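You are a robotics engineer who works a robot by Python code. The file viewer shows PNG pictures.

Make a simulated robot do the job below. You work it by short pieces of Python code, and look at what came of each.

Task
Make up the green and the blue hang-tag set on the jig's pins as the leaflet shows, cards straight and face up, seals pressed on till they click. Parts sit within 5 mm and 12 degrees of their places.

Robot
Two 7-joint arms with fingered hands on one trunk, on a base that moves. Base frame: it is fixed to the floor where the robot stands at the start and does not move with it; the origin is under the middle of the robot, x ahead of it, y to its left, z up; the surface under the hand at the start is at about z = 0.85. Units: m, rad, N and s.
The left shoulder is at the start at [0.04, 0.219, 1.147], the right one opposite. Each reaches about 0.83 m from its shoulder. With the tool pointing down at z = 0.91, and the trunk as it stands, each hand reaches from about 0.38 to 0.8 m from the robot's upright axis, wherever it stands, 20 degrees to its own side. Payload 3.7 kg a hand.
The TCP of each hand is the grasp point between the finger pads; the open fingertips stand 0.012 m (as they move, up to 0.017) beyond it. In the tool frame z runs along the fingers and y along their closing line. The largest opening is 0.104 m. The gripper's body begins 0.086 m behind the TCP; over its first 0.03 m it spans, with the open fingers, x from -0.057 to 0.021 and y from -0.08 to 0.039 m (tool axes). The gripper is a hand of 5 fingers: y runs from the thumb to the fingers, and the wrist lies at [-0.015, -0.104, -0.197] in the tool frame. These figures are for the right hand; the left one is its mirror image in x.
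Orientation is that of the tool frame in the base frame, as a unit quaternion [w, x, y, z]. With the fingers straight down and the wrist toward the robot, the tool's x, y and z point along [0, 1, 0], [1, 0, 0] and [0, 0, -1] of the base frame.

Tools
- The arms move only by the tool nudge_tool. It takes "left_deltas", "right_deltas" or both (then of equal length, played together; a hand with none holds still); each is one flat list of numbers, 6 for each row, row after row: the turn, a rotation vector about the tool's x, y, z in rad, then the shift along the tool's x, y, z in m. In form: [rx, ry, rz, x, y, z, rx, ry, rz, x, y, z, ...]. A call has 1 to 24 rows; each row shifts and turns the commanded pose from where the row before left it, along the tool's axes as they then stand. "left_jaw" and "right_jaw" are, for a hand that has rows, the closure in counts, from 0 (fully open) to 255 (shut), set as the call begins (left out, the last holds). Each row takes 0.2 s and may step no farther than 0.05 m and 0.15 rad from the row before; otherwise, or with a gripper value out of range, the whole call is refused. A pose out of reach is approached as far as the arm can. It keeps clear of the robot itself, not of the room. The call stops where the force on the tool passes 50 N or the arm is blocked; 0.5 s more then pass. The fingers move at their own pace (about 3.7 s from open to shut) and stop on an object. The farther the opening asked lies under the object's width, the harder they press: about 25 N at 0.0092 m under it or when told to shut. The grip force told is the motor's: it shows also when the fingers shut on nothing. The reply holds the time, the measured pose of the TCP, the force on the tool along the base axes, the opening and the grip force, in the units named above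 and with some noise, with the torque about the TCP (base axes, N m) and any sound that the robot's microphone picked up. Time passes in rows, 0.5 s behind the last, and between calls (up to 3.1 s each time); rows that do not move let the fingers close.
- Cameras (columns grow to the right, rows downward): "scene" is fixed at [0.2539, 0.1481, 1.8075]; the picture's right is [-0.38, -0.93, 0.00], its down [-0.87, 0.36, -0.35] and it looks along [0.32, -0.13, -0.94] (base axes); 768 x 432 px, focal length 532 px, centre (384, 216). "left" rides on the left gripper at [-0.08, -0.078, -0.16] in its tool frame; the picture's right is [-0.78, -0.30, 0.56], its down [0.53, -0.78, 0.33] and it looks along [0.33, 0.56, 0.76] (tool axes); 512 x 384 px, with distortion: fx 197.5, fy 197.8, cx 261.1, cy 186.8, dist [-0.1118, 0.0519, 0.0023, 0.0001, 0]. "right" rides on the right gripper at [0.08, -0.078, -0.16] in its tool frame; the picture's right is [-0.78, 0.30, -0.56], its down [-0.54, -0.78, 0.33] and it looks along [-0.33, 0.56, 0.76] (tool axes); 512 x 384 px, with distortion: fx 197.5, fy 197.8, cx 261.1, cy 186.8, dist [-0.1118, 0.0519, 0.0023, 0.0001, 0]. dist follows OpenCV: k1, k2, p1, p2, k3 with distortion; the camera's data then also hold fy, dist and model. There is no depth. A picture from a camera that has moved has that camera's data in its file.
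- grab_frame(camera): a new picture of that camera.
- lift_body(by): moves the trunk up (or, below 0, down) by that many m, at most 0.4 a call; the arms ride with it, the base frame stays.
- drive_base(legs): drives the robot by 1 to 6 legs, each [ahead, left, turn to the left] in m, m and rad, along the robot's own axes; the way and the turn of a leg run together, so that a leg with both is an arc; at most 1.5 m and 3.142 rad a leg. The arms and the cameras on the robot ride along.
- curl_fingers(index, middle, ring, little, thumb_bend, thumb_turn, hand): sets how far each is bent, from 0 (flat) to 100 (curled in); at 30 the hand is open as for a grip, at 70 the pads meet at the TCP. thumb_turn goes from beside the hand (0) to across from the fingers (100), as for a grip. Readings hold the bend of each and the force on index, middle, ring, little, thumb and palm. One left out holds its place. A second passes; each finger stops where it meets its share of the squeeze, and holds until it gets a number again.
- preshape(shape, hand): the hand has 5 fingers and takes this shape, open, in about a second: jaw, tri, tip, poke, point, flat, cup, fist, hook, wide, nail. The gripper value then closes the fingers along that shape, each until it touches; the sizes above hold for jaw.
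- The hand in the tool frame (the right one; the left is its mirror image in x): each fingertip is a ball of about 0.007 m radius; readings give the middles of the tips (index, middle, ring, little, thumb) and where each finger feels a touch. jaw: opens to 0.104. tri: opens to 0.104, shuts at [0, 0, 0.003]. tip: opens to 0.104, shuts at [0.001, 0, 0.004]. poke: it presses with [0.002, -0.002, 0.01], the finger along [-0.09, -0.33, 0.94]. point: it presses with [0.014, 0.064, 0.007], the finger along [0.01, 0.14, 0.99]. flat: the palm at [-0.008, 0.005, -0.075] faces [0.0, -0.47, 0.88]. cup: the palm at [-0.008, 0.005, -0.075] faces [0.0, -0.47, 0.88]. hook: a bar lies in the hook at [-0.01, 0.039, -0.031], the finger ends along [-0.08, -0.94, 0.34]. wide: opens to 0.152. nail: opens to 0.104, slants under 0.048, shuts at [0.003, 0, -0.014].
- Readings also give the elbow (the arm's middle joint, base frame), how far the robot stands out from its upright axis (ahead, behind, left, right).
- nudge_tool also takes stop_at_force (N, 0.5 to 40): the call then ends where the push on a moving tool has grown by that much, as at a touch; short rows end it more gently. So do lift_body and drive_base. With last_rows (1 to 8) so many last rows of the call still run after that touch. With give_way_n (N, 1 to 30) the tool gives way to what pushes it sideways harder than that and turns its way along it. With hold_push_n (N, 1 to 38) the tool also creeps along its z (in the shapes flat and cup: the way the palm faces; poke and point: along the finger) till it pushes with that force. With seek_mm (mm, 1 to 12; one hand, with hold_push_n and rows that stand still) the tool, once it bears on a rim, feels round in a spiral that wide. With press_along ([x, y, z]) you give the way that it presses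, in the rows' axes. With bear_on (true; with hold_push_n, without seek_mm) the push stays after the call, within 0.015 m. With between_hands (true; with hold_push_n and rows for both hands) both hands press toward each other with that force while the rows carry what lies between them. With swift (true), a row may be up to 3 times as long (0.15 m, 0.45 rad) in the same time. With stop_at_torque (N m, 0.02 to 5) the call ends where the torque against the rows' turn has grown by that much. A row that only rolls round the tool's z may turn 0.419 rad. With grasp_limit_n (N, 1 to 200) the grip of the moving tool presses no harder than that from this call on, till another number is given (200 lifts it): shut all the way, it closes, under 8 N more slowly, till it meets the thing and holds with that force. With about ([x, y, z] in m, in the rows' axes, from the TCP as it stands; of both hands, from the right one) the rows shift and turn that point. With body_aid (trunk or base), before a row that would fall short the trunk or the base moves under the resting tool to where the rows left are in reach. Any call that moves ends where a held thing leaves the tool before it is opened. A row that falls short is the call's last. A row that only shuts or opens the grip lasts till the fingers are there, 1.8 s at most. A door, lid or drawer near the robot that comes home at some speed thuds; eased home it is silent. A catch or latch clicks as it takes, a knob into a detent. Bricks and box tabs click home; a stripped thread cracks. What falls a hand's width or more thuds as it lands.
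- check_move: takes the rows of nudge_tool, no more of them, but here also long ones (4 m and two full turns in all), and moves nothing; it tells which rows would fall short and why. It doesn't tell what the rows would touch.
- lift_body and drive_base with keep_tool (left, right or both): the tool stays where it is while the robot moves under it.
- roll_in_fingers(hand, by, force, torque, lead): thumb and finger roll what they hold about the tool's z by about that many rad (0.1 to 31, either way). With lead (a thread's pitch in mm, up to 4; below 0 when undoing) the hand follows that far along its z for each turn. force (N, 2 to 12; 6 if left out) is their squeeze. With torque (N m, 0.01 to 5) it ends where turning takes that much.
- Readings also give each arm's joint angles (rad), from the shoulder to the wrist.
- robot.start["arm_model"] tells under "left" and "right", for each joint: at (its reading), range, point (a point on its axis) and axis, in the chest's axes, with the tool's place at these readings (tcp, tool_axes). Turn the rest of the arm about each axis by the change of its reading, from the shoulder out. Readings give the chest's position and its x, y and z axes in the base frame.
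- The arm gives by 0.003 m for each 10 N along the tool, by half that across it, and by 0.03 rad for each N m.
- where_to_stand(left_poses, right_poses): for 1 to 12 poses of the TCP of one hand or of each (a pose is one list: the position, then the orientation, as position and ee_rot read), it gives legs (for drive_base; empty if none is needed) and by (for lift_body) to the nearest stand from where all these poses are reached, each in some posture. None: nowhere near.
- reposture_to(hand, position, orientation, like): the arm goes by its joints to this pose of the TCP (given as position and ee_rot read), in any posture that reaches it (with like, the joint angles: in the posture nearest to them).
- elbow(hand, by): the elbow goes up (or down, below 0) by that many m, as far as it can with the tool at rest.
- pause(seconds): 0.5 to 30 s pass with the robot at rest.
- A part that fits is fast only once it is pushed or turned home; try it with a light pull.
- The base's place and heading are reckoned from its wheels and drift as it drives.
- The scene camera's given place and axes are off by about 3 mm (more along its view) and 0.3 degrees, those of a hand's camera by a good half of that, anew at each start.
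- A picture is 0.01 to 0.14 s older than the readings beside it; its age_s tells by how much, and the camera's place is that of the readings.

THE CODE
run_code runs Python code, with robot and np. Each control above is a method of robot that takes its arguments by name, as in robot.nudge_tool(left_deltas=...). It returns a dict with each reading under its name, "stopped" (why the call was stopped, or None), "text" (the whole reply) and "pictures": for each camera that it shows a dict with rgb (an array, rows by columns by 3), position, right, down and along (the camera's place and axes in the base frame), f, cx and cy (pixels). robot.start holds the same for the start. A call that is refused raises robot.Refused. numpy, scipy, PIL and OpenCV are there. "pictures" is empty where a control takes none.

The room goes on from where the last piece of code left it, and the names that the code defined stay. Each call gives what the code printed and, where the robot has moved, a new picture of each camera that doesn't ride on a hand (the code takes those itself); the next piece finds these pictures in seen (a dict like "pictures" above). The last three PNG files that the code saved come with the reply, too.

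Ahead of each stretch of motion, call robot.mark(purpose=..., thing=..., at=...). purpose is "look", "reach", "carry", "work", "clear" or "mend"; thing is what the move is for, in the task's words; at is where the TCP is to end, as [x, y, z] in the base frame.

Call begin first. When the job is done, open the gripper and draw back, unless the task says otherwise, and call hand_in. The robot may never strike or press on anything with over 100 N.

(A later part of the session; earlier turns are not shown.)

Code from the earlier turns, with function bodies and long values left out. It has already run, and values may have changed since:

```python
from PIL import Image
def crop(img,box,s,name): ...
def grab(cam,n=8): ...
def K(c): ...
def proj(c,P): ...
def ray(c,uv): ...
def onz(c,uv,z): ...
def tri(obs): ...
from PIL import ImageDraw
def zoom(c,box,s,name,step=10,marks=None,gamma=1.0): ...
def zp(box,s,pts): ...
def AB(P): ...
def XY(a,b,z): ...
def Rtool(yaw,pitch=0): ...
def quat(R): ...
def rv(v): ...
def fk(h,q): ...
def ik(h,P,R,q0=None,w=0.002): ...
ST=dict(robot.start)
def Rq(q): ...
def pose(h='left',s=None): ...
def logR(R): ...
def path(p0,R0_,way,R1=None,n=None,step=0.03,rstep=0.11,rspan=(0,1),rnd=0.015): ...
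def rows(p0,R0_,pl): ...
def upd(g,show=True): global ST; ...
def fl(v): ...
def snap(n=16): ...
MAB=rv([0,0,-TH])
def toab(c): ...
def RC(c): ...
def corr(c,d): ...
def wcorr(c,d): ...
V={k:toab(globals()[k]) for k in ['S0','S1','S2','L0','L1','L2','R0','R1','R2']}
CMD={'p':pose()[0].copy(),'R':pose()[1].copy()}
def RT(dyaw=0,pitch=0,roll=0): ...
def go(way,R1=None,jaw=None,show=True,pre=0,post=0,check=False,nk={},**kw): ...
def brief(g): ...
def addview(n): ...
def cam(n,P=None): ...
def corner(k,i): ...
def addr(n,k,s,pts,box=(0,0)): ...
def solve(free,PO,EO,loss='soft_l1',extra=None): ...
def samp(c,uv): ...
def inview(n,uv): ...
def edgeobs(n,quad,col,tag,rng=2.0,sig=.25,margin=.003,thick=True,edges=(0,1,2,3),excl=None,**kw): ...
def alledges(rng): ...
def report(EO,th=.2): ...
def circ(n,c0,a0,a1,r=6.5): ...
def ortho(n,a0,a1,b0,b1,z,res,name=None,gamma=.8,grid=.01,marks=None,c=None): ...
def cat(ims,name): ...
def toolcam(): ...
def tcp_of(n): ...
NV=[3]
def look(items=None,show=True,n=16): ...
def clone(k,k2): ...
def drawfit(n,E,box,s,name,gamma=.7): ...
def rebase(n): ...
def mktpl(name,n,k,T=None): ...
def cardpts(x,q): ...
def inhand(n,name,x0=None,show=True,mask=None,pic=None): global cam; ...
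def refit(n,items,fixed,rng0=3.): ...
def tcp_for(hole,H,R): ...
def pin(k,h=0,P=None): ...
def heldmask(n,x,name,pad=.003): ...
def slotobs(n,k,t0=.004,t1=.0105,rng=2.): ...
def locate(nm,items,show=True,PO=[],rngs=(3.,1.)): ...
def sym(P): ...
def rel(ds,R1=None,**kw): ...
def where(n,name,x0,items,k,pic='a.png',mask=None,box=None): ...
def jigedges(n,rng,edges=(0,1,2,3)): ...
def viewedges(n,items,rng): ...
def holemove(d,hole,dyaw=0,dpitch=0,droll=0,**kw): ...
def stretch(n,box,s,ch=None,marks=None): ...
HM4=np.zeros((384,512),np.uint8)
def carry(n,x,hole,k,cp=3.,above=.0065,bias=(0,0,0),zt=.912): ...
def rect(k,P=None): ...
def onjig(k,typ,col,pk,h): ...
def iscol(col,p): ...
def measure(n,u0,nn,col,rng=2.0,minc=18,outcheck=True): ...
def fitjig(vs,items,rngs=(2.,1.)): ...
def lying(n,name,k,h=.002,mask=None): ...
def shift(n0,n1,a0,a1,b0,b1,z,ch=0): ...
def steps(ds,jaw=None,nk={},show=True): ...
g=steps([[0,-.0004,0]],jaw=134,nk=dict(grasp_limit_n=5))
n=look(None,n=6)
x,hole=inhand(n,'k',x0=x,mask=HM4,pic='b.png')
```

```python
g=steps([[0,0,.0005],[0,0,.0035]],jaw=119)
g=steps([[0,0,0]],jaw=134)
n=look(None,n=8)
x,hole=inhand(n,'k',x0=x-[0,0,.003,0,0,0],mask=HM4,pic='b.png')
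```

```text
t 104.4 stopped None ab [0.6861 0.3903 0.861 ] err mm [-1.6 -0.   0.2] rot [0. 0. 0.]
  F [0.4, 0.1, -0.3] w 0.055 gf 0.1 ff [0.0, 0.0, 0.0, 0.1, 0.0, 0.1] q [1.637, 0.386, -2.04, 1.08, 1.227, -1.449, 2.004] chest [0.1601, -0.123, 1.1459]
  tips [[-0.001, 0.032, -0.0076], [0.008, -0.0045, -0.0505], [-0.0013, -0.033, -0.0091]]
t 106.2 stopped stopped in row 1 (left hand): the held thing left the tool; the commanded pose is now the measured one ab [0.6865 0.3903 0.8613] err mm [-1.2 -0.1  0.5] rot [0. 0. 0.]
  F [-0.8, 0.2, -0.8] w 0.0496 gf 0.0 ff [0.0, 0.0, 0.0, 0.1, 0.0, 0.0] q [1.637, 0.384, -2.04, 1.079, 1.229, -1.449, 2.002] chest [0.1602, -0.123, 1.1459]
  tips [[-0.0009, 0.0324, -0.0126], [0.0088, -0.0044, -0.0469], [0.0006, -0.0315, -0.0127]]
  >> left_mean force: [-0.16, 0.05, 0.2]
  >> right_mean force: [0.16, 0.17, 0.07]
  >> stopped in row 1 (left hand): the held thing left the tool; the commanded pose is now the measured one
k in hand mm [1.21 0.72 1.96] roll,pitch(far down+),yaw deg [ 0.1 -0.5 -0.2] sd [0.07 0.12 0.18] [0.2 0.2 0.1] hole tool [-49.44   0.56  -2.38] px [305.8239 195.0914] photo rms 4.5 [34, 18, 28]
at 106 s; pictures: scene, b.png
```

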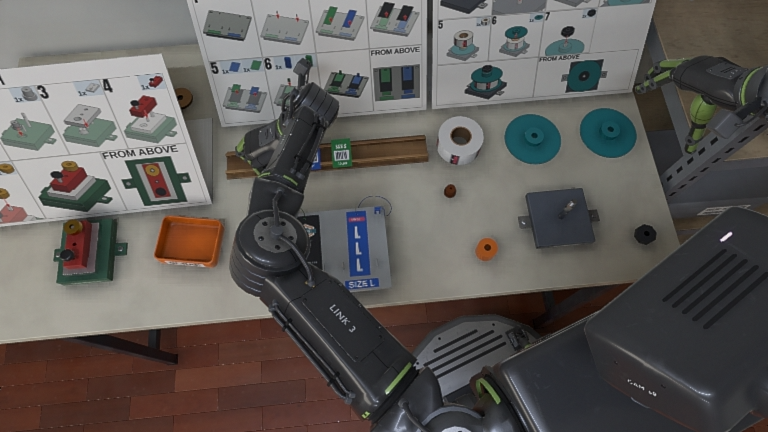

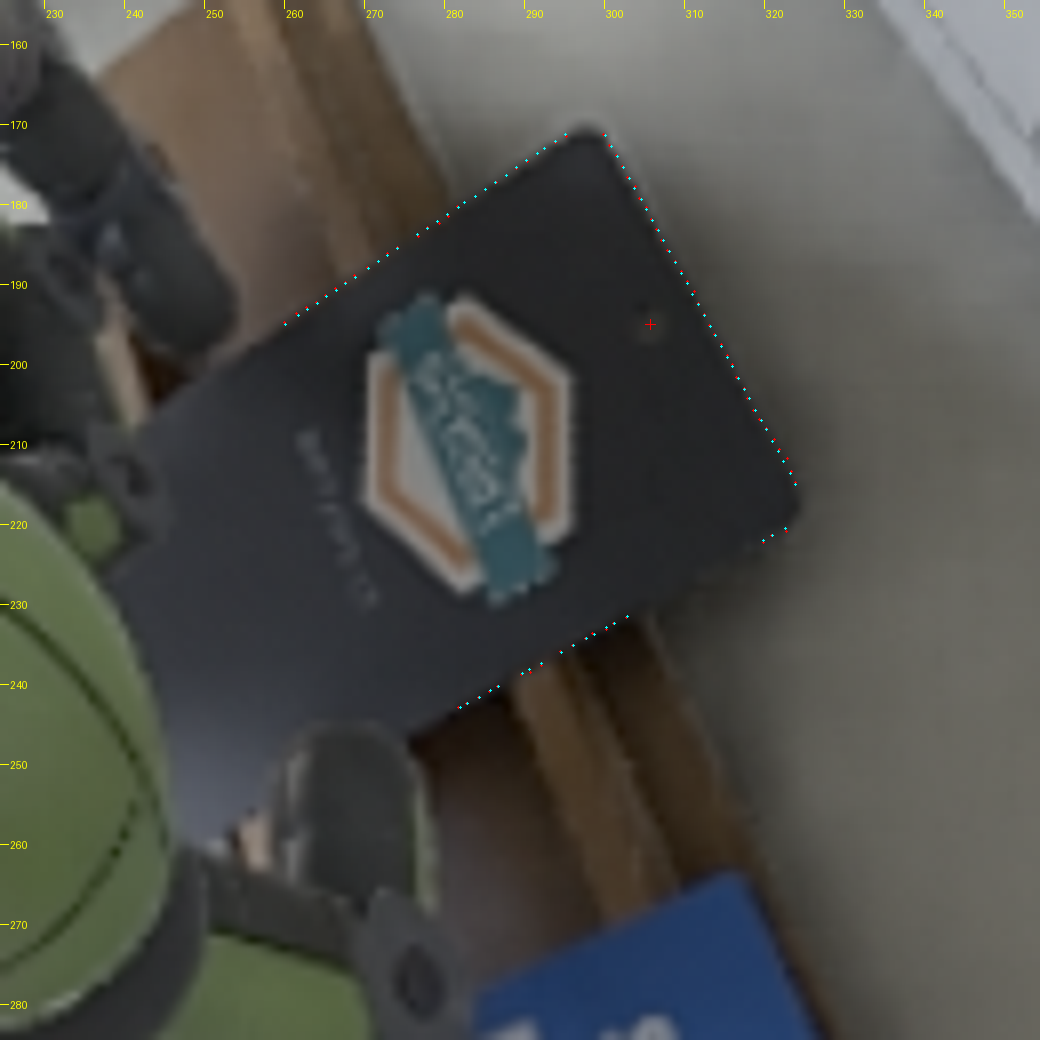

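```python
g=rel([[0,.0005,-.001],[0,0,-.0042]],n=3,nk=dict(stop_at_force=3))
n=look(None,n=8)
x,hole=inhand(n,'k',x0=x+[0,0,.0045,0,0,0],mask=HM4,pic='b.png')
```

```text
t 107.1 stopped None ab [0.6873 0.3902 0.8559] err mm [ 0.9 -0.6 -0.2] rot [0. 0. 0.]
  F [-0.8, -0.3, 1.7] w 0.0496 gf 0.0 ff [0.3, 0.1, 0.1, 0.1, 0.3, 0.0] q [1.625, 0.38, -2.039, 1.068, 1.223, -1.44, 2.002] chest [0.1601, -0.123, 1.1459]
  tips [[-0.0009, 0.0324, -0.0126], [0.0088, -0.0044, -0.0469], [0.0008, -0.0332, -0.0128]]
  >> left_touch: [-, -, -, -, [0.0001, -0.0264, -0.0078]]
k in hand mm [0.88 0.31 7.56] roll,pitch(far down+),yaw deg [ 0.1 -0.1 -0. ] sd [0.07 0.11 0.16] [0.2 0.2 0.1] hole tool [-49.11   0.31  -7.61] px [303.3107 193.6877] photo rms 4.4 [35, 23, 21]
at 107 s; pictures: scene, b.png
```

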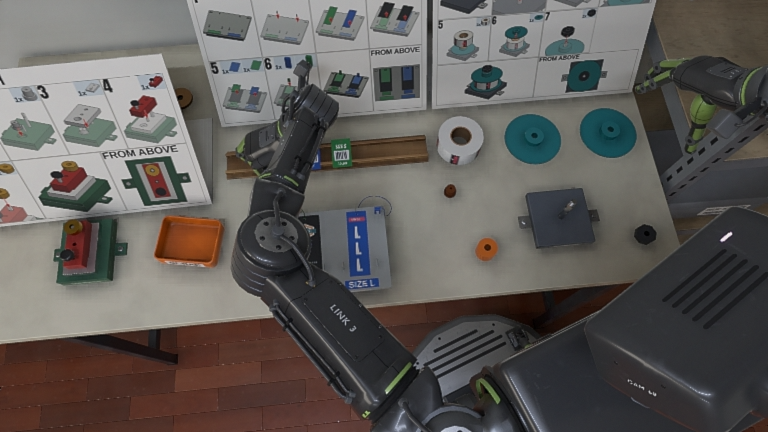

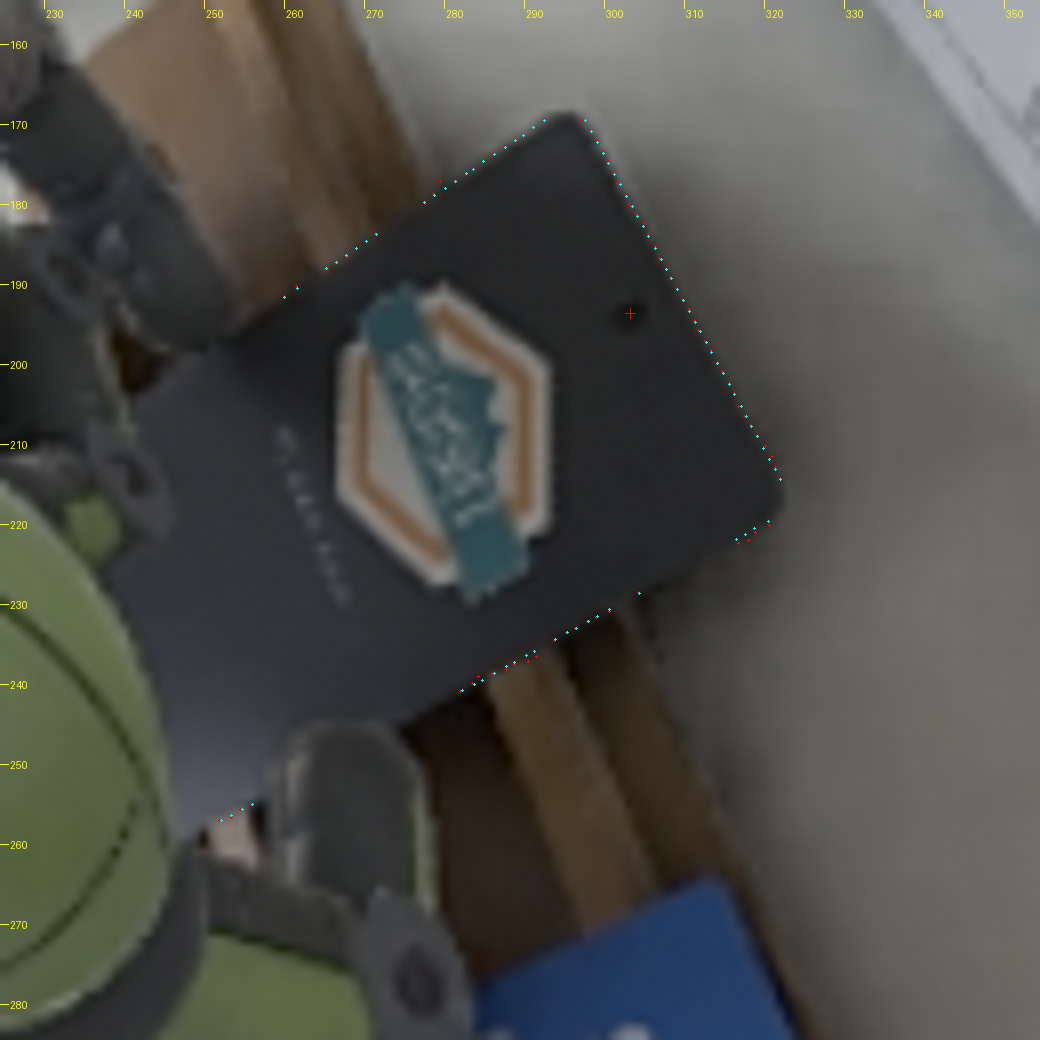

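```python
import inspect
n=look()
x,hole=inhand(n,'k',x0=x,mask=HM4,pic='a.png')
Image.fromarray(V[n]['rgb']).resize((1024,768),Image.LANCZOS).save('b.png')
print({k:v for k,v in ST.items() if k.startswith('left')})
print(AB(CMD['p']),pose())
```

```text
k in hand mm [0.88 0.32 7.57] roll,pitch(far down+),yaw deg [ 0.1 -0.  -0. ] sd [0.07 0.11 0.16] [0.2 0.2 0.1] hole tool [-49.11   0.3   -7.61] px [303.3181 193.6958] photo rms 4.5 [35, 24, 21]
{'left_position': [0.7714, 0.1722, 0.8559], 'left_ee_rot': [-0.003, 0.15, 0.989, -0.001], 'left_ft_force': [-0.8, -0.3, 1.7], 'left_moment': [0.01, 0.0, 0.01], 'left_width': 0.0496, 'left_gripper_force': 0.0, 'left_shape': 'nail', 'left_bend': [58.0, 93.0, 95.0, 96.0, 38.0, 100.0], 'left_finger forces': [0.3, 0.1, 0.1, 0.1, 0.3, 0.0], 'left_fingertips': [[-0.0009, 0.0324, -0.0126], [0.0088, -0.0044, -0.0469], [0.0248, -0.0063, -0.0547], [0.0357, -0.0082, -0.0619], [0.0008, -0.0332, -0.0128]], 'left_joint angles': [1.625, 0.38, -2.039, 1.068, 1.223, -1.44, 2.002], 'left_elbow': [0.4833, 0.2116, 1.1522], "left joints allow a turn about the tool's z of": [1.396, -0.524], 'left_touch': [None, None, None, None, [0.0001, -0.0264, -0.0078]], 'left_mean force': [-0.16, 0.05, 0.2]}
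[[0.6865 0.3908 0.8561]] (array([0.7714, 0.1722, 0.8559]), array([[-0.955 ,  0.2965, -0.0062],
       [ 0.2965,  0.955 , -0.0011],
       [ 0.0056, -0.0029, -1.    ]]))
at 107 s; pictures: a.png, b.png
```

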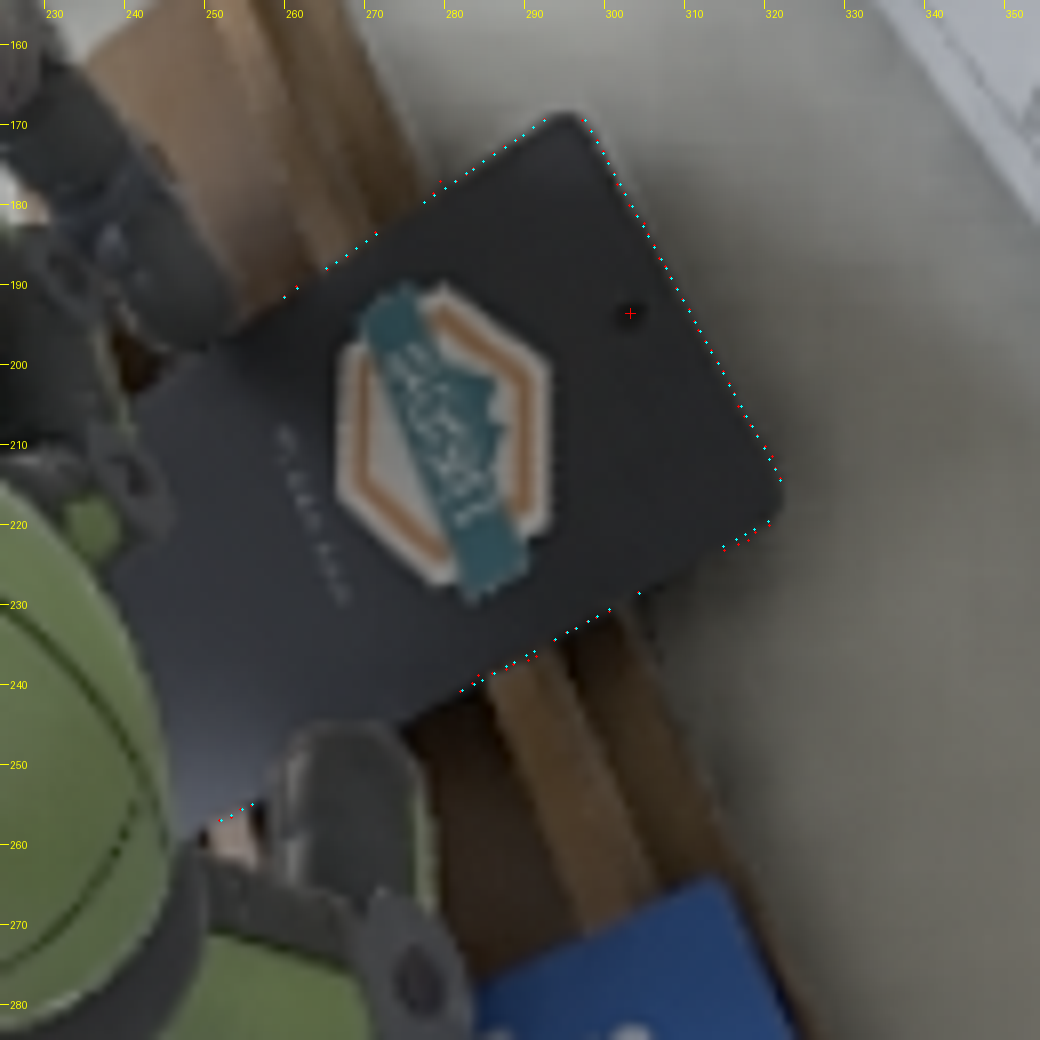

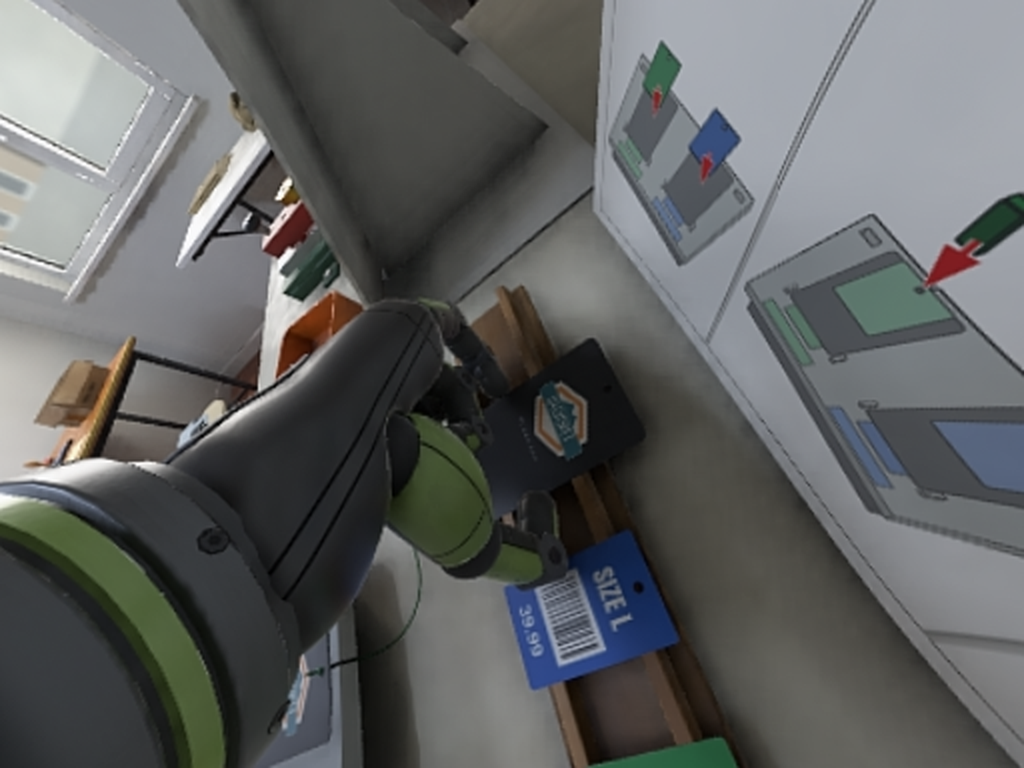

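```python
g=rel([[0,0,0]],n=1,post=3,jaw=152,nk=dict(grasp_limit_n=5))
print(g['left_touch'])
n=look(n=6); x,hole=inhand(n,'k',x0=x,mask=HM4,pic='a.png')
```

```text
t 108.4 stopped None ab [0.6865 0.3918 0.8576] err mm [0.  1.1 1.5] rot [ 0.002  -0.0003  0.    ]
  F [-0.3, -0.1, 2.4] w 0.0494 gf 5.3 ff [6.6, 0.1, 0.1, 0.0, 3.8, 0.1] q [1.627, 0.38, -2.039, 1.068, 1.225, -1.44, 2.0] chest [0.1599, -0.1232, 1.1459]
  tips [[-0.0017, 0.0304, -0.0127], [0.0082, -0.0033, -0.056], [-0.0011, -0.0314, -0.0129]]
  >> left_mean force: [0.18, 0.09, 1.78]
  >> left_touch: [[0.0011, 0.027, -0.008], -, -, -, [-0.0027, -0.0269, -0.007]]
  >> right_mean force: [0.22, -0.07, -0.03]
[[0.0011, 0.027, -0.008], None, None, None, [-0.0027, -0.0269, -0.007]]
k in hand mm [0.71 0.34 6.73] roll,pitch(far down+),yaw deg [ 0.4 -0.1 -0.1] sd [0.07 0.11 0.17] [0.2 0.2 0.1] hole tool [-48.94   0.24  -6.8 ] px [303.5453 194.1443] photo rms 4.6 [35, 21, 22]
at 108 s; pictures: scene, a.png
```

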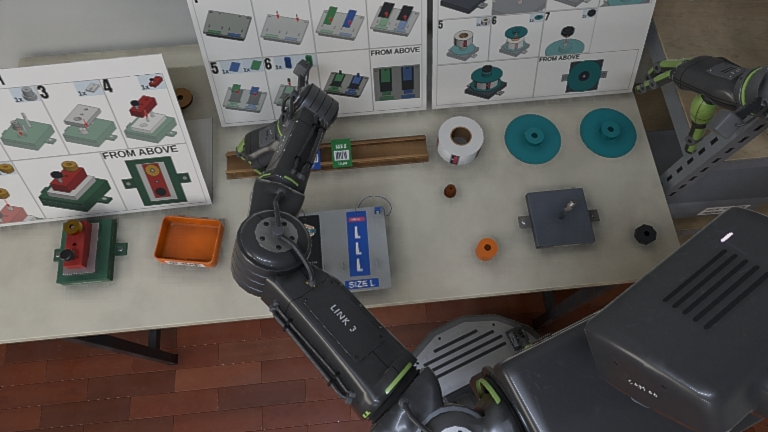

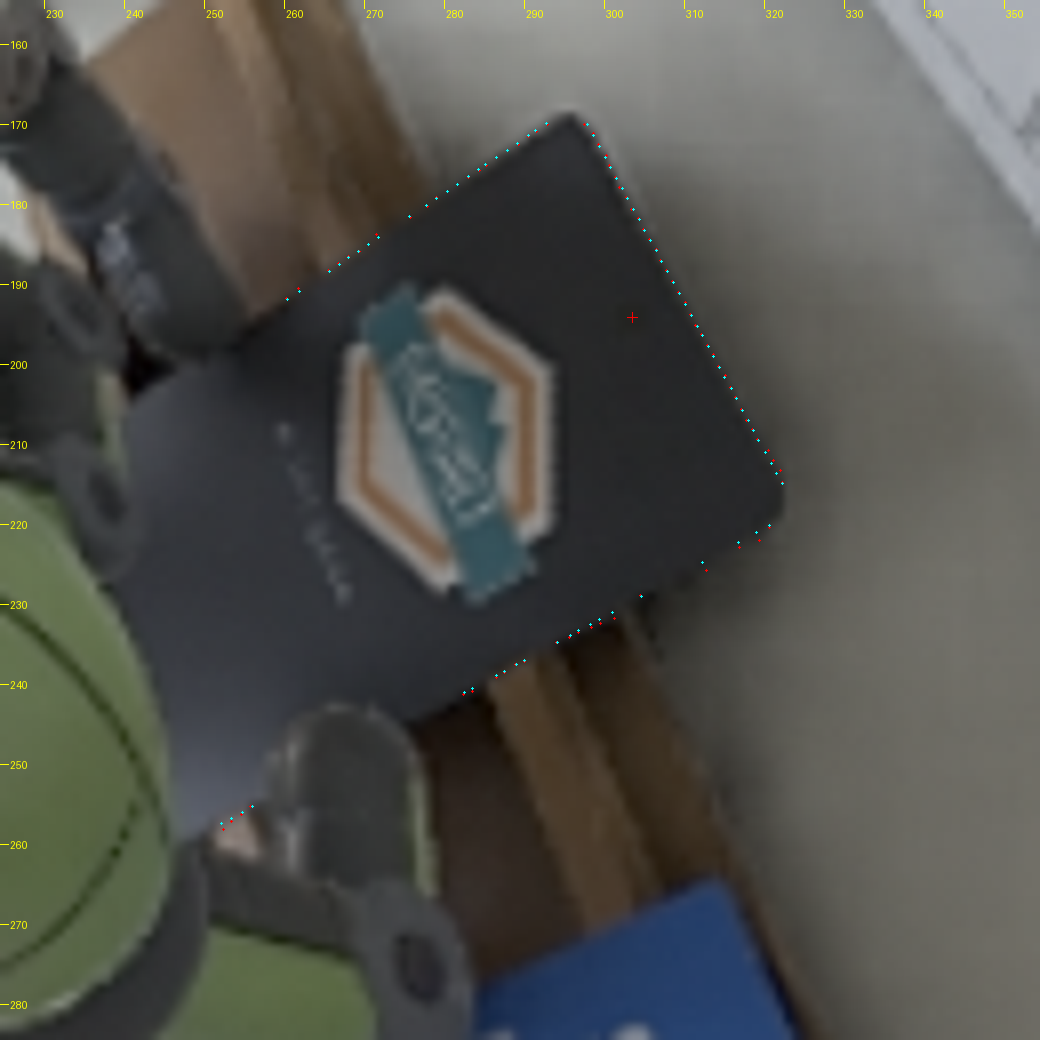

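```python
robot.mark(purpose='carry',thing='black brand card for the blue set',at=fl(XY(.502,.237,.880)))
g=rel([[0,0,.014]],n=5)
n=look(n=8); x,hole=inhand(n,'k',x0=x,mask=HM4,pic='a.png')
Image.fromarray(V[n]['rgb']).resize((1024,768),Image.LANCZOS).save('b.png')
```

```text
t 109.9 stopped stopped in row 5 (left hand): the held thing left the tool; the commanded pose is now the measured one ab [0.6851 0.3912 0.871 ] err mm [-1.4  0.4  0.9] rot [0. 0. 0.]
  F [0.1, -0.4, 0.4] w 0.0422 gf 0.1 ff [0.0, 0.1, 0.0, 0.0, 0.1, 0.0] q [1.651, 0.393, -2.028, 1.094, 1.227, -1.466, 1.998] chest [0.1602, -0.123, 1.1459]
  tips [[-0.0019, 0.028, -0.0134], [0.0082, -0.0036, -0.0481], [-0.0014, -0.0296, -0.0155]]
  >> stopped in row 5 (left hand): the held thing left the tool; the commanded pose is now the measured one
k in hand mm [ 0.54  5.19 -6.46] roll,pitch(far down+),yaw deg [ 0.5 -0.1 -0.5] sd [0.07 0.11 0.19] [0.2 0.2 0.1] hole tool [-48.77   4.74   6.36] px [306.8763 194.6963] photo rms 4.9 [32, 26, 27]
at 110 s; pictures: scene, a.png, b.png
```

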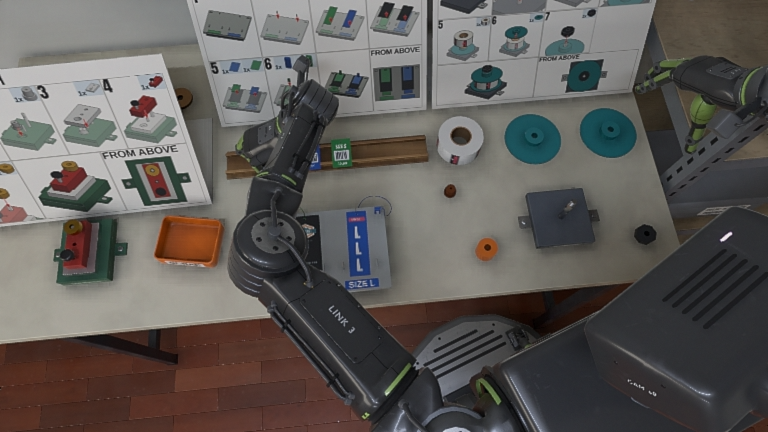

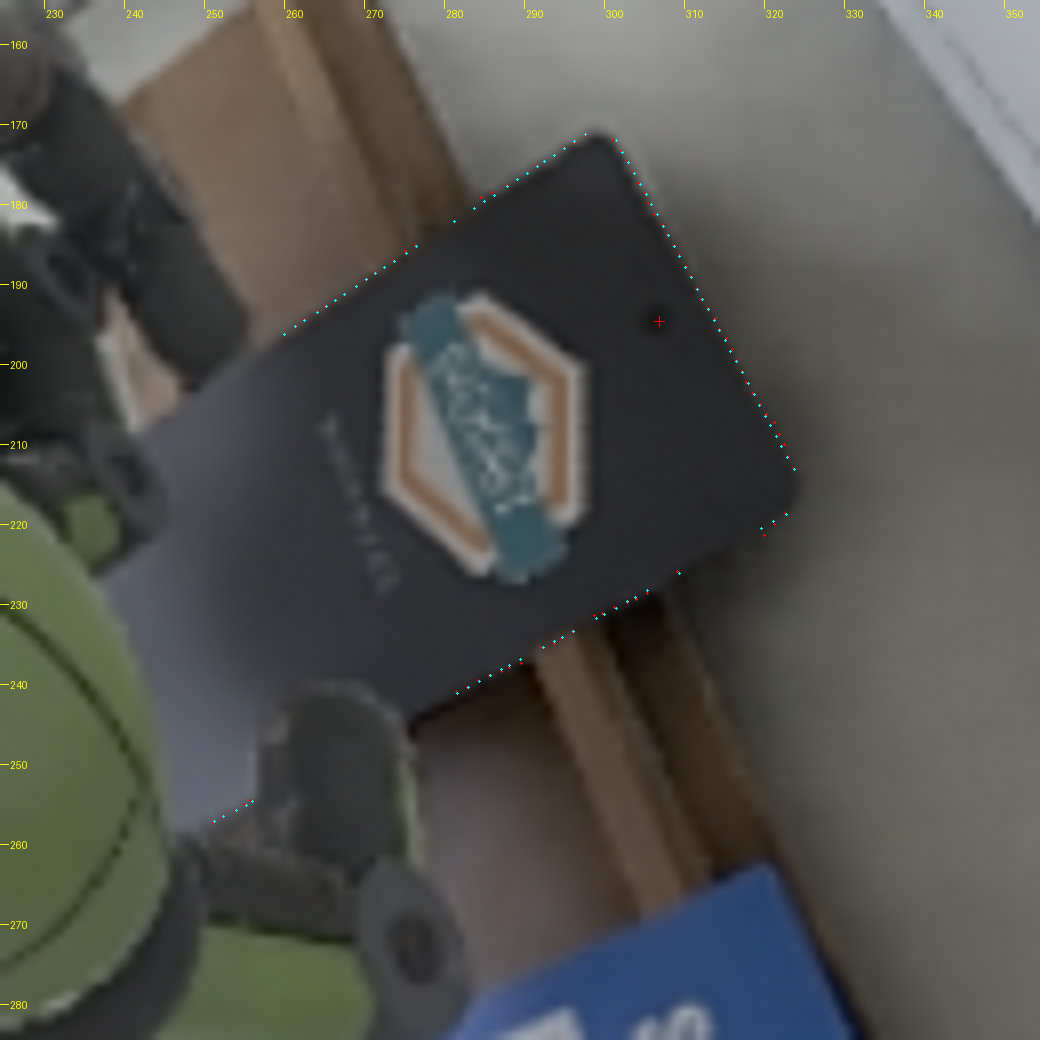

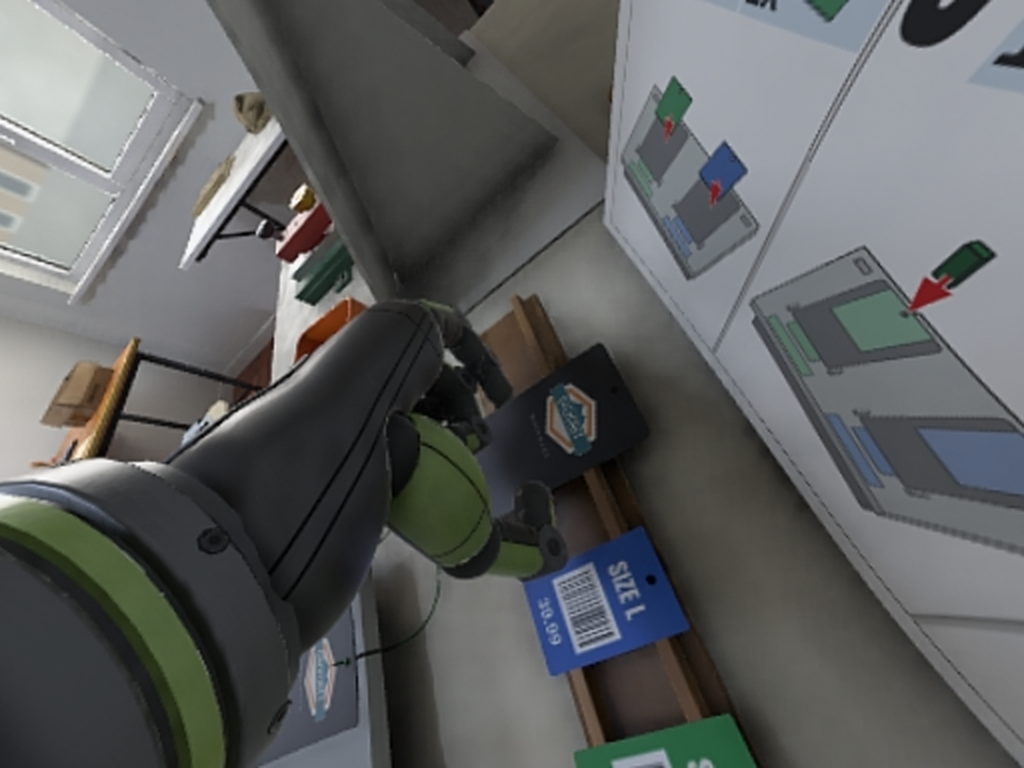

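```python
import linecache
n=look(n=24)
tc=toolcam()
def tipview(n,tips,name):
    ims=[]
    for t in tips:
        t=np.array(t); u,v=proj(tc,t)[0]; box=(int(u)-20,int(v)-20,int(u)+20,int(v)+20)
        a=V[n]['f32'][box[1]:box[3],box[0]:box[2]]; a=np.clip((a/ (a.max() if a.max()>2 else 1))**.6*255,0,255).astype(np.uint8)
        im=Image.fromarray(a).resize((640,640),Image.BICUBIC); d=ImageDraw.Draw(im)
        w=t-tc['position']; w/=np.linalg.norm(w); e1=np.cross(w,[1,0,0]); e1/=np.linalg.norm(e1); e2=np.cross(w,e1)
        for th in np.linspace(0,2*np.pi,40):
            uu,vv=proj(tc,t+.007*(np.cos(th)*e1+np.sin(th)*e2))[0]; X=(uu-box[0]+.5)*16;Y=(vv-box[1]+.5)*16; d.ellipse([X-1,Y-1,X+1,Y+1],fill='cyan')
        for dv,c in (([0,0,.007],'red'),([0,-np.sign(t[1])*.007,0],'yellow'),([-.007,0,0],'lime')):
            q=(proj(tc,np.array([t,t+dv]))-box[:2]+.5)*16; d.line(list(q.ravel()),fill=c)
        ims.append(im)
    o=Image.new('RGB',(1280,640)); o.paste(ims[0],(0,0)); o.paste(ims[1],(640,0)); o.save(name)
tipview(n,[ST['left_fingertips'][0],ST['left_fingertips'][4]],'a.png')
print(ST['left_fingertips'],ST['left_bend'])
r=robot.grab_frame(camera='left'); print(r['text'][:1500])
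```

```text
[[-0.0019, 0.028, -0.0134], [0.0082, -0.0036, -0.0481], [0.0251, -0.0069, -0.0559], [0.036, -0.0078, -0.0618], [-0.0014, -0.0296, -0.0155]] [64.0, 93.0, 96.0, 97.0, 41.0, 100.0]
taken
at 110 s; pictures: a.png
```

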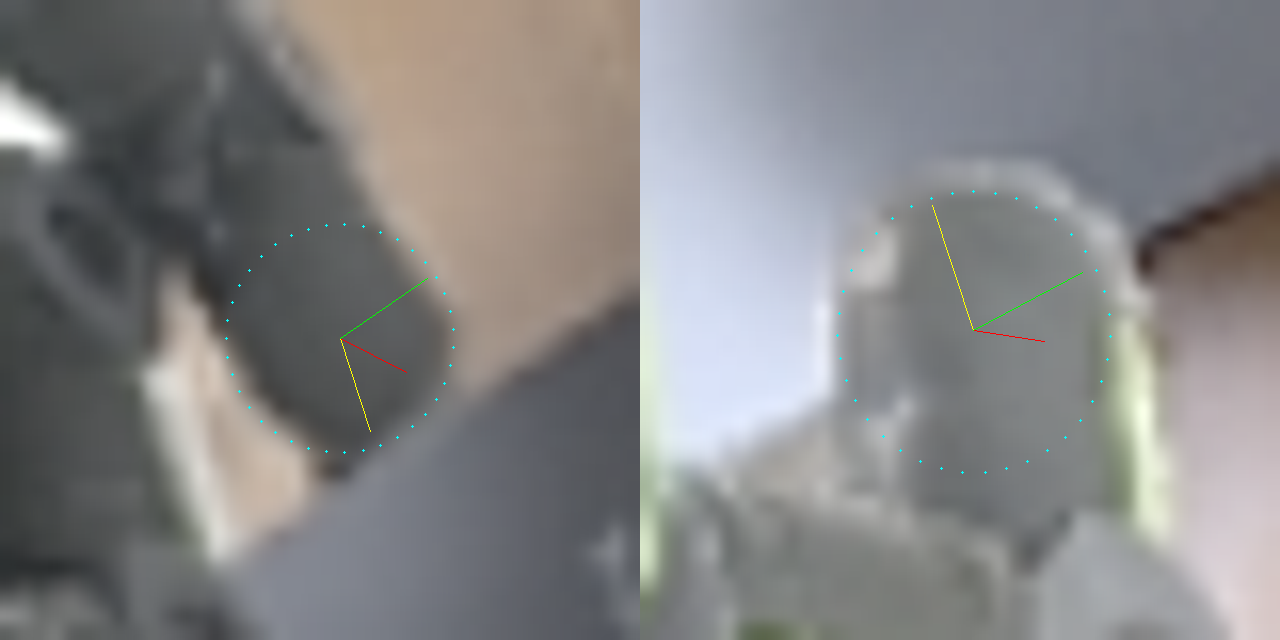

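```python
p=AB(CMD['p'])[0]
robot.mark(purpose='mend',thing='brand card for the blue set',at=fl(XY(p[0],p[1]+.005,.857)))
g=steps([[0,.002,-.001],[0,.0022,-.002],[0,.0012,-.003],[0,0,-.003],[0,0,-.0025],[0,0,-.0015]],jaw=129,nk=dict(grasp_limit_n=200,stop_at_force=3))
n=look(None,n=12)
x,hole=inhand(n,'k',x0=[.0005,0,.0065,0,0,0],mask=HM4,pic='a.png')
```

```text
t 111.4 stopped None ab [0.6845 0.3954 0.8568] err mm [-0.6 -1.2 -1.2] rot [0. 0. 0.]
  F [-0.5, -0.2, 0.3] w 0.0512 gf 0.0 ff [0.0, 0.0, 0.0, 0.0, 0.0, 0.0] q [1.625, 0.394, -2.03, 1.077, 1.213, -1.443, 1.998] chest [0.1602, -0.123, 1.1459]
  tips [[-0.0005, 0.0331, -0.0107], [0.0082, -0.0036, -0.0481], [0.0004, -0.0335, -0.0127]]
k in hand mm [1.53 0.19 6.46] roll,pitch(far down+),yaw deg [ 0.1 -0.1 -0.3] sd [0.07 0.11 0.17] [0.2 0.2 0.1] hole tool [-49.76  -0.06  -6.57] px [304.6014 194.0054] photo rms 4.3 [35, 22, 22]
at 111 s; pictures: scene, a.png
```

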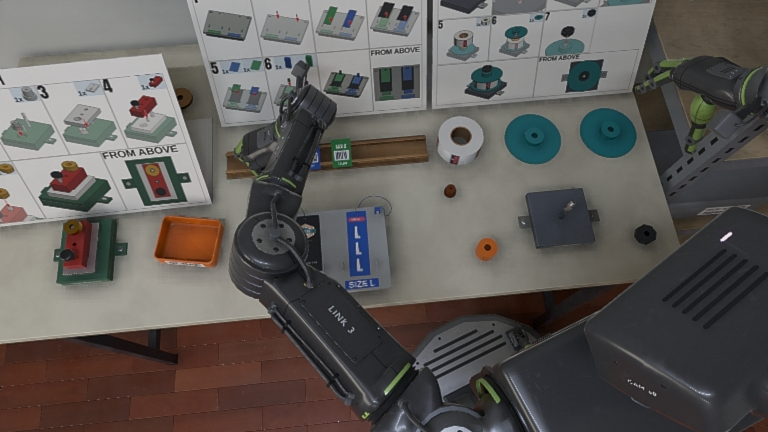

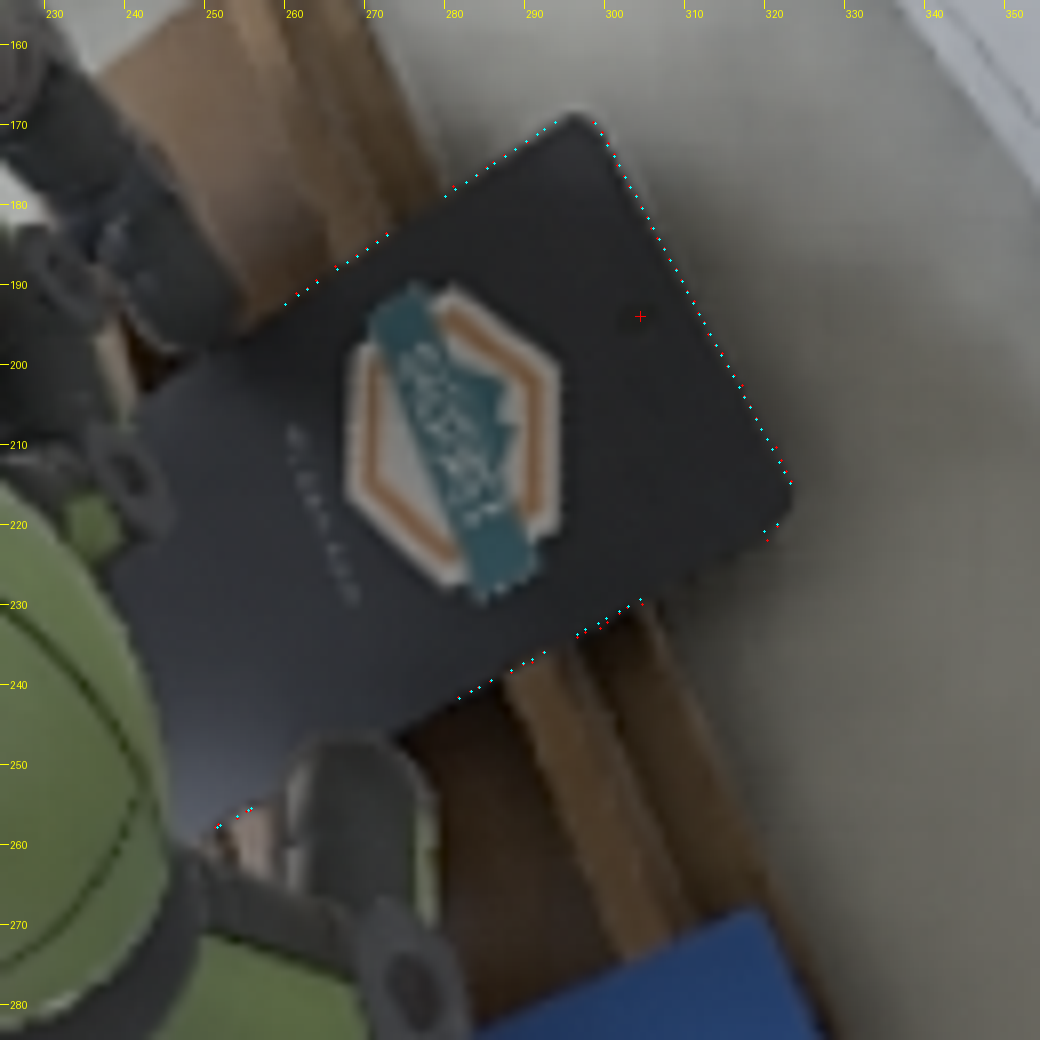

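```python
g=steps([[0,0,-.0003]],jaw=138)
n=look(None,n=12)
x,hole=inhand(n,'k',x0=x,mask=HM4,pic='a.png')
```

```text
t 112.1 stopped None ab [0.6847 0.396  0.8568] err mm [-0.3 -0.6 -0.9] rot [0. 0. 0.]
  F [-0.4, -0.8, 3.0] w 0.0502 gf 4.3 ff [2.4, 0.1, 0.0, 0.0, 2.9, 0.1] q [1.623, 0.393, -2.03, 1.072, 1.213, -1.442, 1.995] chest [0.1598, -0.1232, 1.1459]
  tips [[-0.0007, 0.0315, -0.0121], [0.0087, -0.0027, -0.0486], [0.0006, -0.0304, -0.014]]
  >> left_touch: [[-0.0002, 0.0274, -0.0071], -, -, -, [-0.0005, -0.0269, -0.0071]]
k in hand mm [1.8  0.21 6.56] roll,pitch(far down+),yaw deg [ 0.1 -0.4  0. ] sd [0.07 0.11 0.16] [0.2 0.2 0.1] hole tool [-50.03   0.23  -6.86] px [304.5935 193.4665] photo rms 4.7 [35, 23, 26]
at 112 s; pictures: scene, a.png
```

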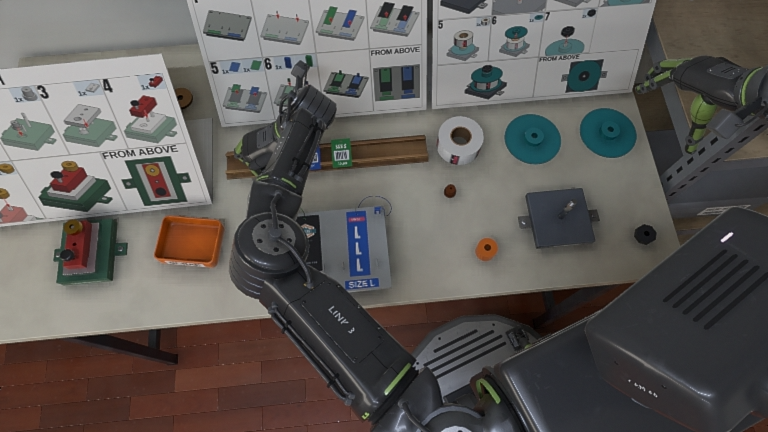

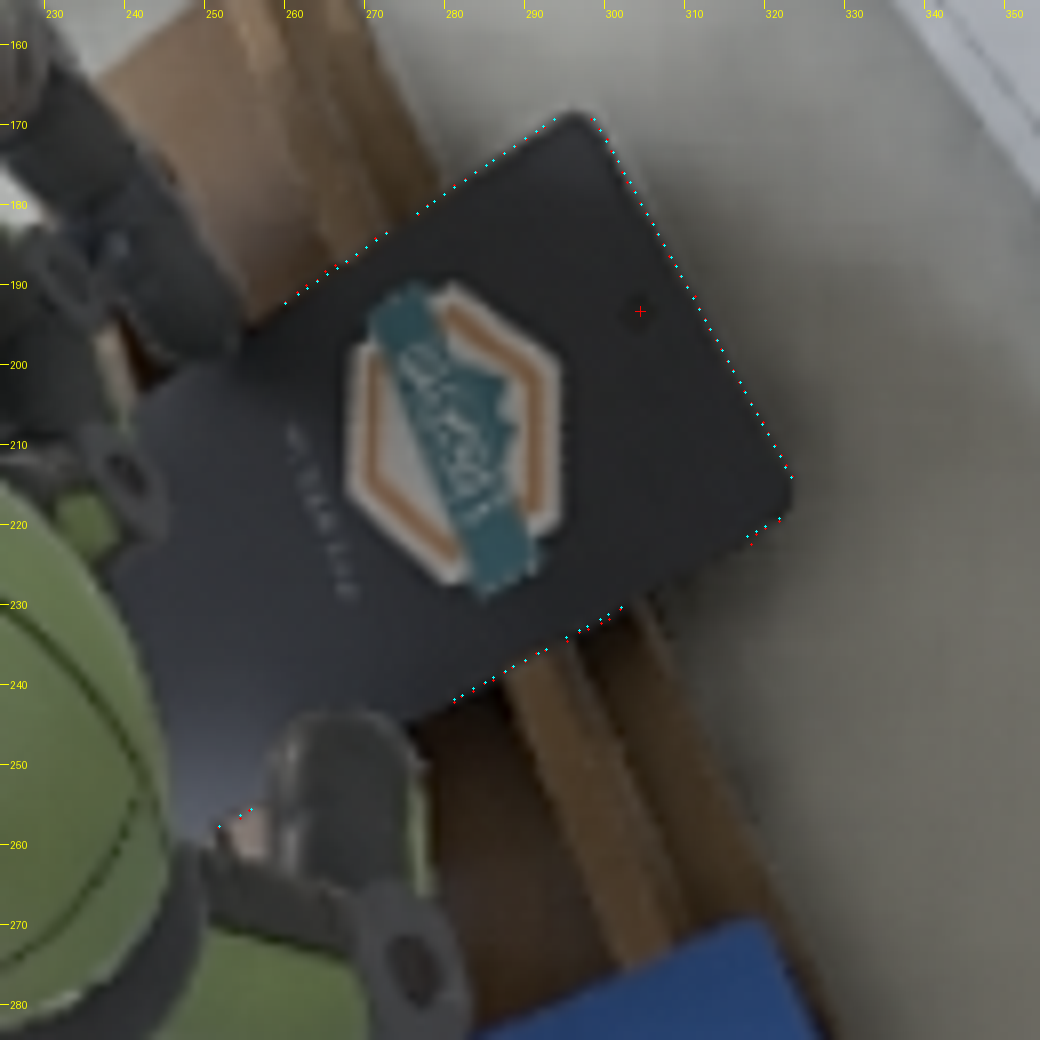

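```python
def edges_tool(x):
    P=cardpts(x,np.array([[-x[0]+.0015,.027,0],[-x[0]+.0015,-.027,0]])); return np.round(P[:,1:]*1e3,2).tolist()
for i in list(range(31,44))+list(range(49,NV[0]+1)):
    nm='L%d'%i
    if nm not in V: continue
    try:
        best=None
        for x0 in ([-.003,0,.008,0,0,0],[.002,0,.007,0,0,0]):
            if (i<45)!=(x0[0]<0): continue
            xx,hh=inhand(nm,'k',x0=x0,mask=HM4,show=False)
        print(nm,np.round(V[nm]['cmd'][0]*1e3,1),np.round(xx[:3]*1e3,2),np.round(np.degrees(xx[3:]),1),edges_tool(xx))
    except Exception as e: print(nm,e)
```

```text
L31 [691.4 181.4 858. ] [-1.13 -0.2   6.91] [0.8 0.1 0.8] [[26.83, -7.28], [-27.15, -6.53]]
L32 [691.9 180.5 875.1] [ -2.61   2.92 -10.92] [-0.5 -1.   1.4] [[30.01, 11.07], [-23.97, 10.63]]
L33 [691.9 180.5 875.1] [ -2.52   2.79 -10.73] [-0.6 -1.2  1.5] [[29.89, 10.95], [-24.09, 10.35]]
L34 [691. 184. 865.] [ 0.92 -6.64 10.77] [48.1 38.9 -0.6] [[11.87, -28.89], [-24.86, 7.99]]
L35 [690.  183.2 855.6] [-2.59  0.25  8.9 ] [ 0.3 -0.1 -0.4] [[27.22, -9.04], [-26.78, -8.76]]
L36 [690.  183.2 855.1] [-2.25  0.53  7.59] [ 0.1  0.2 -0.3] [[27.51, -7.62], [-26.48, -7.54]]
L37 [690.  183.2 869.1] [-1.61  0.15  6.77] [-0.4 -1.7  1.2] [[27.21, -6.67], [-26.77, -7.06]]
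L38 [502.2 332.1 891.5] [-1.53  0.07  6.91] [-0.4 -2.1  1.2] [[27.13, -6.81], [-26.86, -7.22]]
L39 [504.2 333.7 884.7] [-1.55  0.08  6.89] [-0.8 -1.9  1.4] [[27.14, -6.63], [-26.84, -7.36]]
L40 [504.6 333.7 877.1] [-1.59  0.01  6.85] [-0.1 -3.6  1.2] [[27.07, -7.0], [-26.92, -7.1]]
L41 [503.3 333.1 877.1] [-1.47 -0.09  7.07] [-0.3 -2.8  1.2] [[26.96, -7.05], [-27.02, -7.38]]
L42 [502.9 333.  876.1] [-1.27 -0.15  7.03] [-0.4 -3.5  1.6] [[26.92, -7.0], [-27.06, -7.4]]
L43 [502.9 333.4 876.6] [-0.19 -0.16  2.76] [-0.4 -6.7  1.7] [[26.88, -2.72], [-27.1, -3.19]]
L49 [685.5 388.2 856.2] [1.6  0.08 8.03] [-0.  -0.3  0.5] [[27.08, -8.02], [-26.92, -8.03]]
L50 [685.5 388.2 854.7] [ 1.99 -0.19  9.55] [ 0.  -0.3  0. ] [[26.81, -9.57], [-27.19, -9.53]]
L51 [685.5 388.2 856.5] [ 1.95 -0.25  8.36] [-0.  -0.5 -0. ] [[26.75, -8.34], [-27.25, -8.38]]
L52 [685.5 388.2 856.2] [ 2.31 -0.16  7.85] [ 0.1 -0.5 -0.2] [[26.84, -7.89], [-27.16, -7.79]]
L53 [685.5 388.2 855.9] [ 2.16 -0.1   7.91] [ 0.2 -0.6 -0.2] [[26.9, -8.02], [-27.1, -7.79]]
L54 [685.5 388.2 855.9] [ 2.09 -0.26  8.19] [ 0.1 -0.6 -0.2] [[26.74, -8.23], [-27.26, -8.15]]
L55 [685.5 388.2 855.4] [3.14 0.08 8.56] [ 0.  -0.3 -0.2] [[27.09, -8.56], [-26.91, -8.54]]
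L56 [686.  388.2 856.8] [ 2.72 -0.01  7.07] [-0.  -0.5 -0.1] [[26.99, -7.05], [-27.01, -7.06]]
L57 [686.  388.2 855.6] [3.18 0.11 7.85] [ 0.1 -0.5 -0.2] [[27.12, -7.88], [-26.88, -7.81]]
L58 [687.2 388.4 865.4] [ 2.1   2.08 -2.36] [ 0.1 -0.1 -0.1] [[29.08, 2.3], [-24.92, 2.43]]
L59 [687.7 390.8 856.8] [ 1.13 -0.73  6.34] [ 0.  -0.1  0.1] [[26.27, -6.35], [-27.73, -6.33]]
L60 [687.7 390.4 856.8] [1.72 0.22 5.44] [ 0.1 -0.5  0.2] [[27.22, -5.46], [-26.78, -5.41]]
L61 [686.5 390.3 861.3] [1.21 0.72 1.95] [ 0.1 -0.5 -0.2] [[27.72, -2.02], [-26.28, -1.89]]
L62 [686.5 390.8 856.1] [0.88 0.31 7.56] [ 0.1 -0.1 -0. ] [[27.31, -7.6], [-26.69, -7.52]]
L63 [686.5 390.8 856.1] [0.88 0.32 7.57] [ 0.1 -0.  -0. ] [[27.32, -7.62], [-26.68, -7.51]]
L64 [686.5 390.8 856.1] [0.71 0.34 6.73] [ 0.4 -0.1 -0.1] [[27.34, -6.93], [-26.66, -6.52]]
L65 [685.1 391.2 871. ] [ 0.54  5.19 -6.46] [ 0.5 -0.1 -0.5] [[32.18, 6.24], [-21.82, 6.68]]
L66 [685.1 391.2 871. ] [ 0.54  5.19 -6.46] [ 0.4 -0.1 -0.5] [[32.18, 6.25], [-21.82, 6.66]]
L67 [685.1 396.6 858. ] [1.53 0.19 6.46] [ 0.1 -0.1 -0.3] [[27.19, -6.53], [-26.81, -6.39]]
L68 [685.1 396.6 857.7] [1.8  0.21 6.56] [ 0.1 -0.4  0. ] [[27.21, -6.59], [-26.79, -6.51]]
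at 112 s; pictures: none, as the robot has not moved
```

```python
def crop(nm,box,s,gam=.6):
    a=V[nm]['f32'][box[1]:box[3],box[0]:box[2]]; a=np.clip((a/140.)**gam*255,0,255).astype(np.uint8)
    im=Image.fromarray(a).resize(((box[2]-box[0])*s,(box[3]-box[1])*s),Image.BICUBIC); d=ImageDraw.Draw(im)
    for u in range(box[0],box[2]):
        for v in range(box[1],box[3]):
            if u%5==0 and v%5==0: X=(u-box[0]+.5)*s;Y=(v-box[1]+.5)*s; d.point([X,Y],fill='yellow'); d.point([X+1,Y],fill='yellow')
    d.text((3,3),nm,fill='red'); return im
def grid(ims,nc,name):
    w,h=ims[0].size; nr=-(-len(ims)//nc); o=Image.new('RGB',(w*nc,h*nr))
    for i,im in enumerate(ims): o.paste(im,((i%nc)*w,(i//nc)*h))
    o.save(name)
L=['L36','L37','L57','L64','L66','L68']
grid([crop(k,(222,165,262,207),10) for k in L],3,'a.png')
grid([crop(k,(248,234,290,286),10) for k in L],3,'b.png')
```

```text
at 112 s; pictures: a.png, b.png
```

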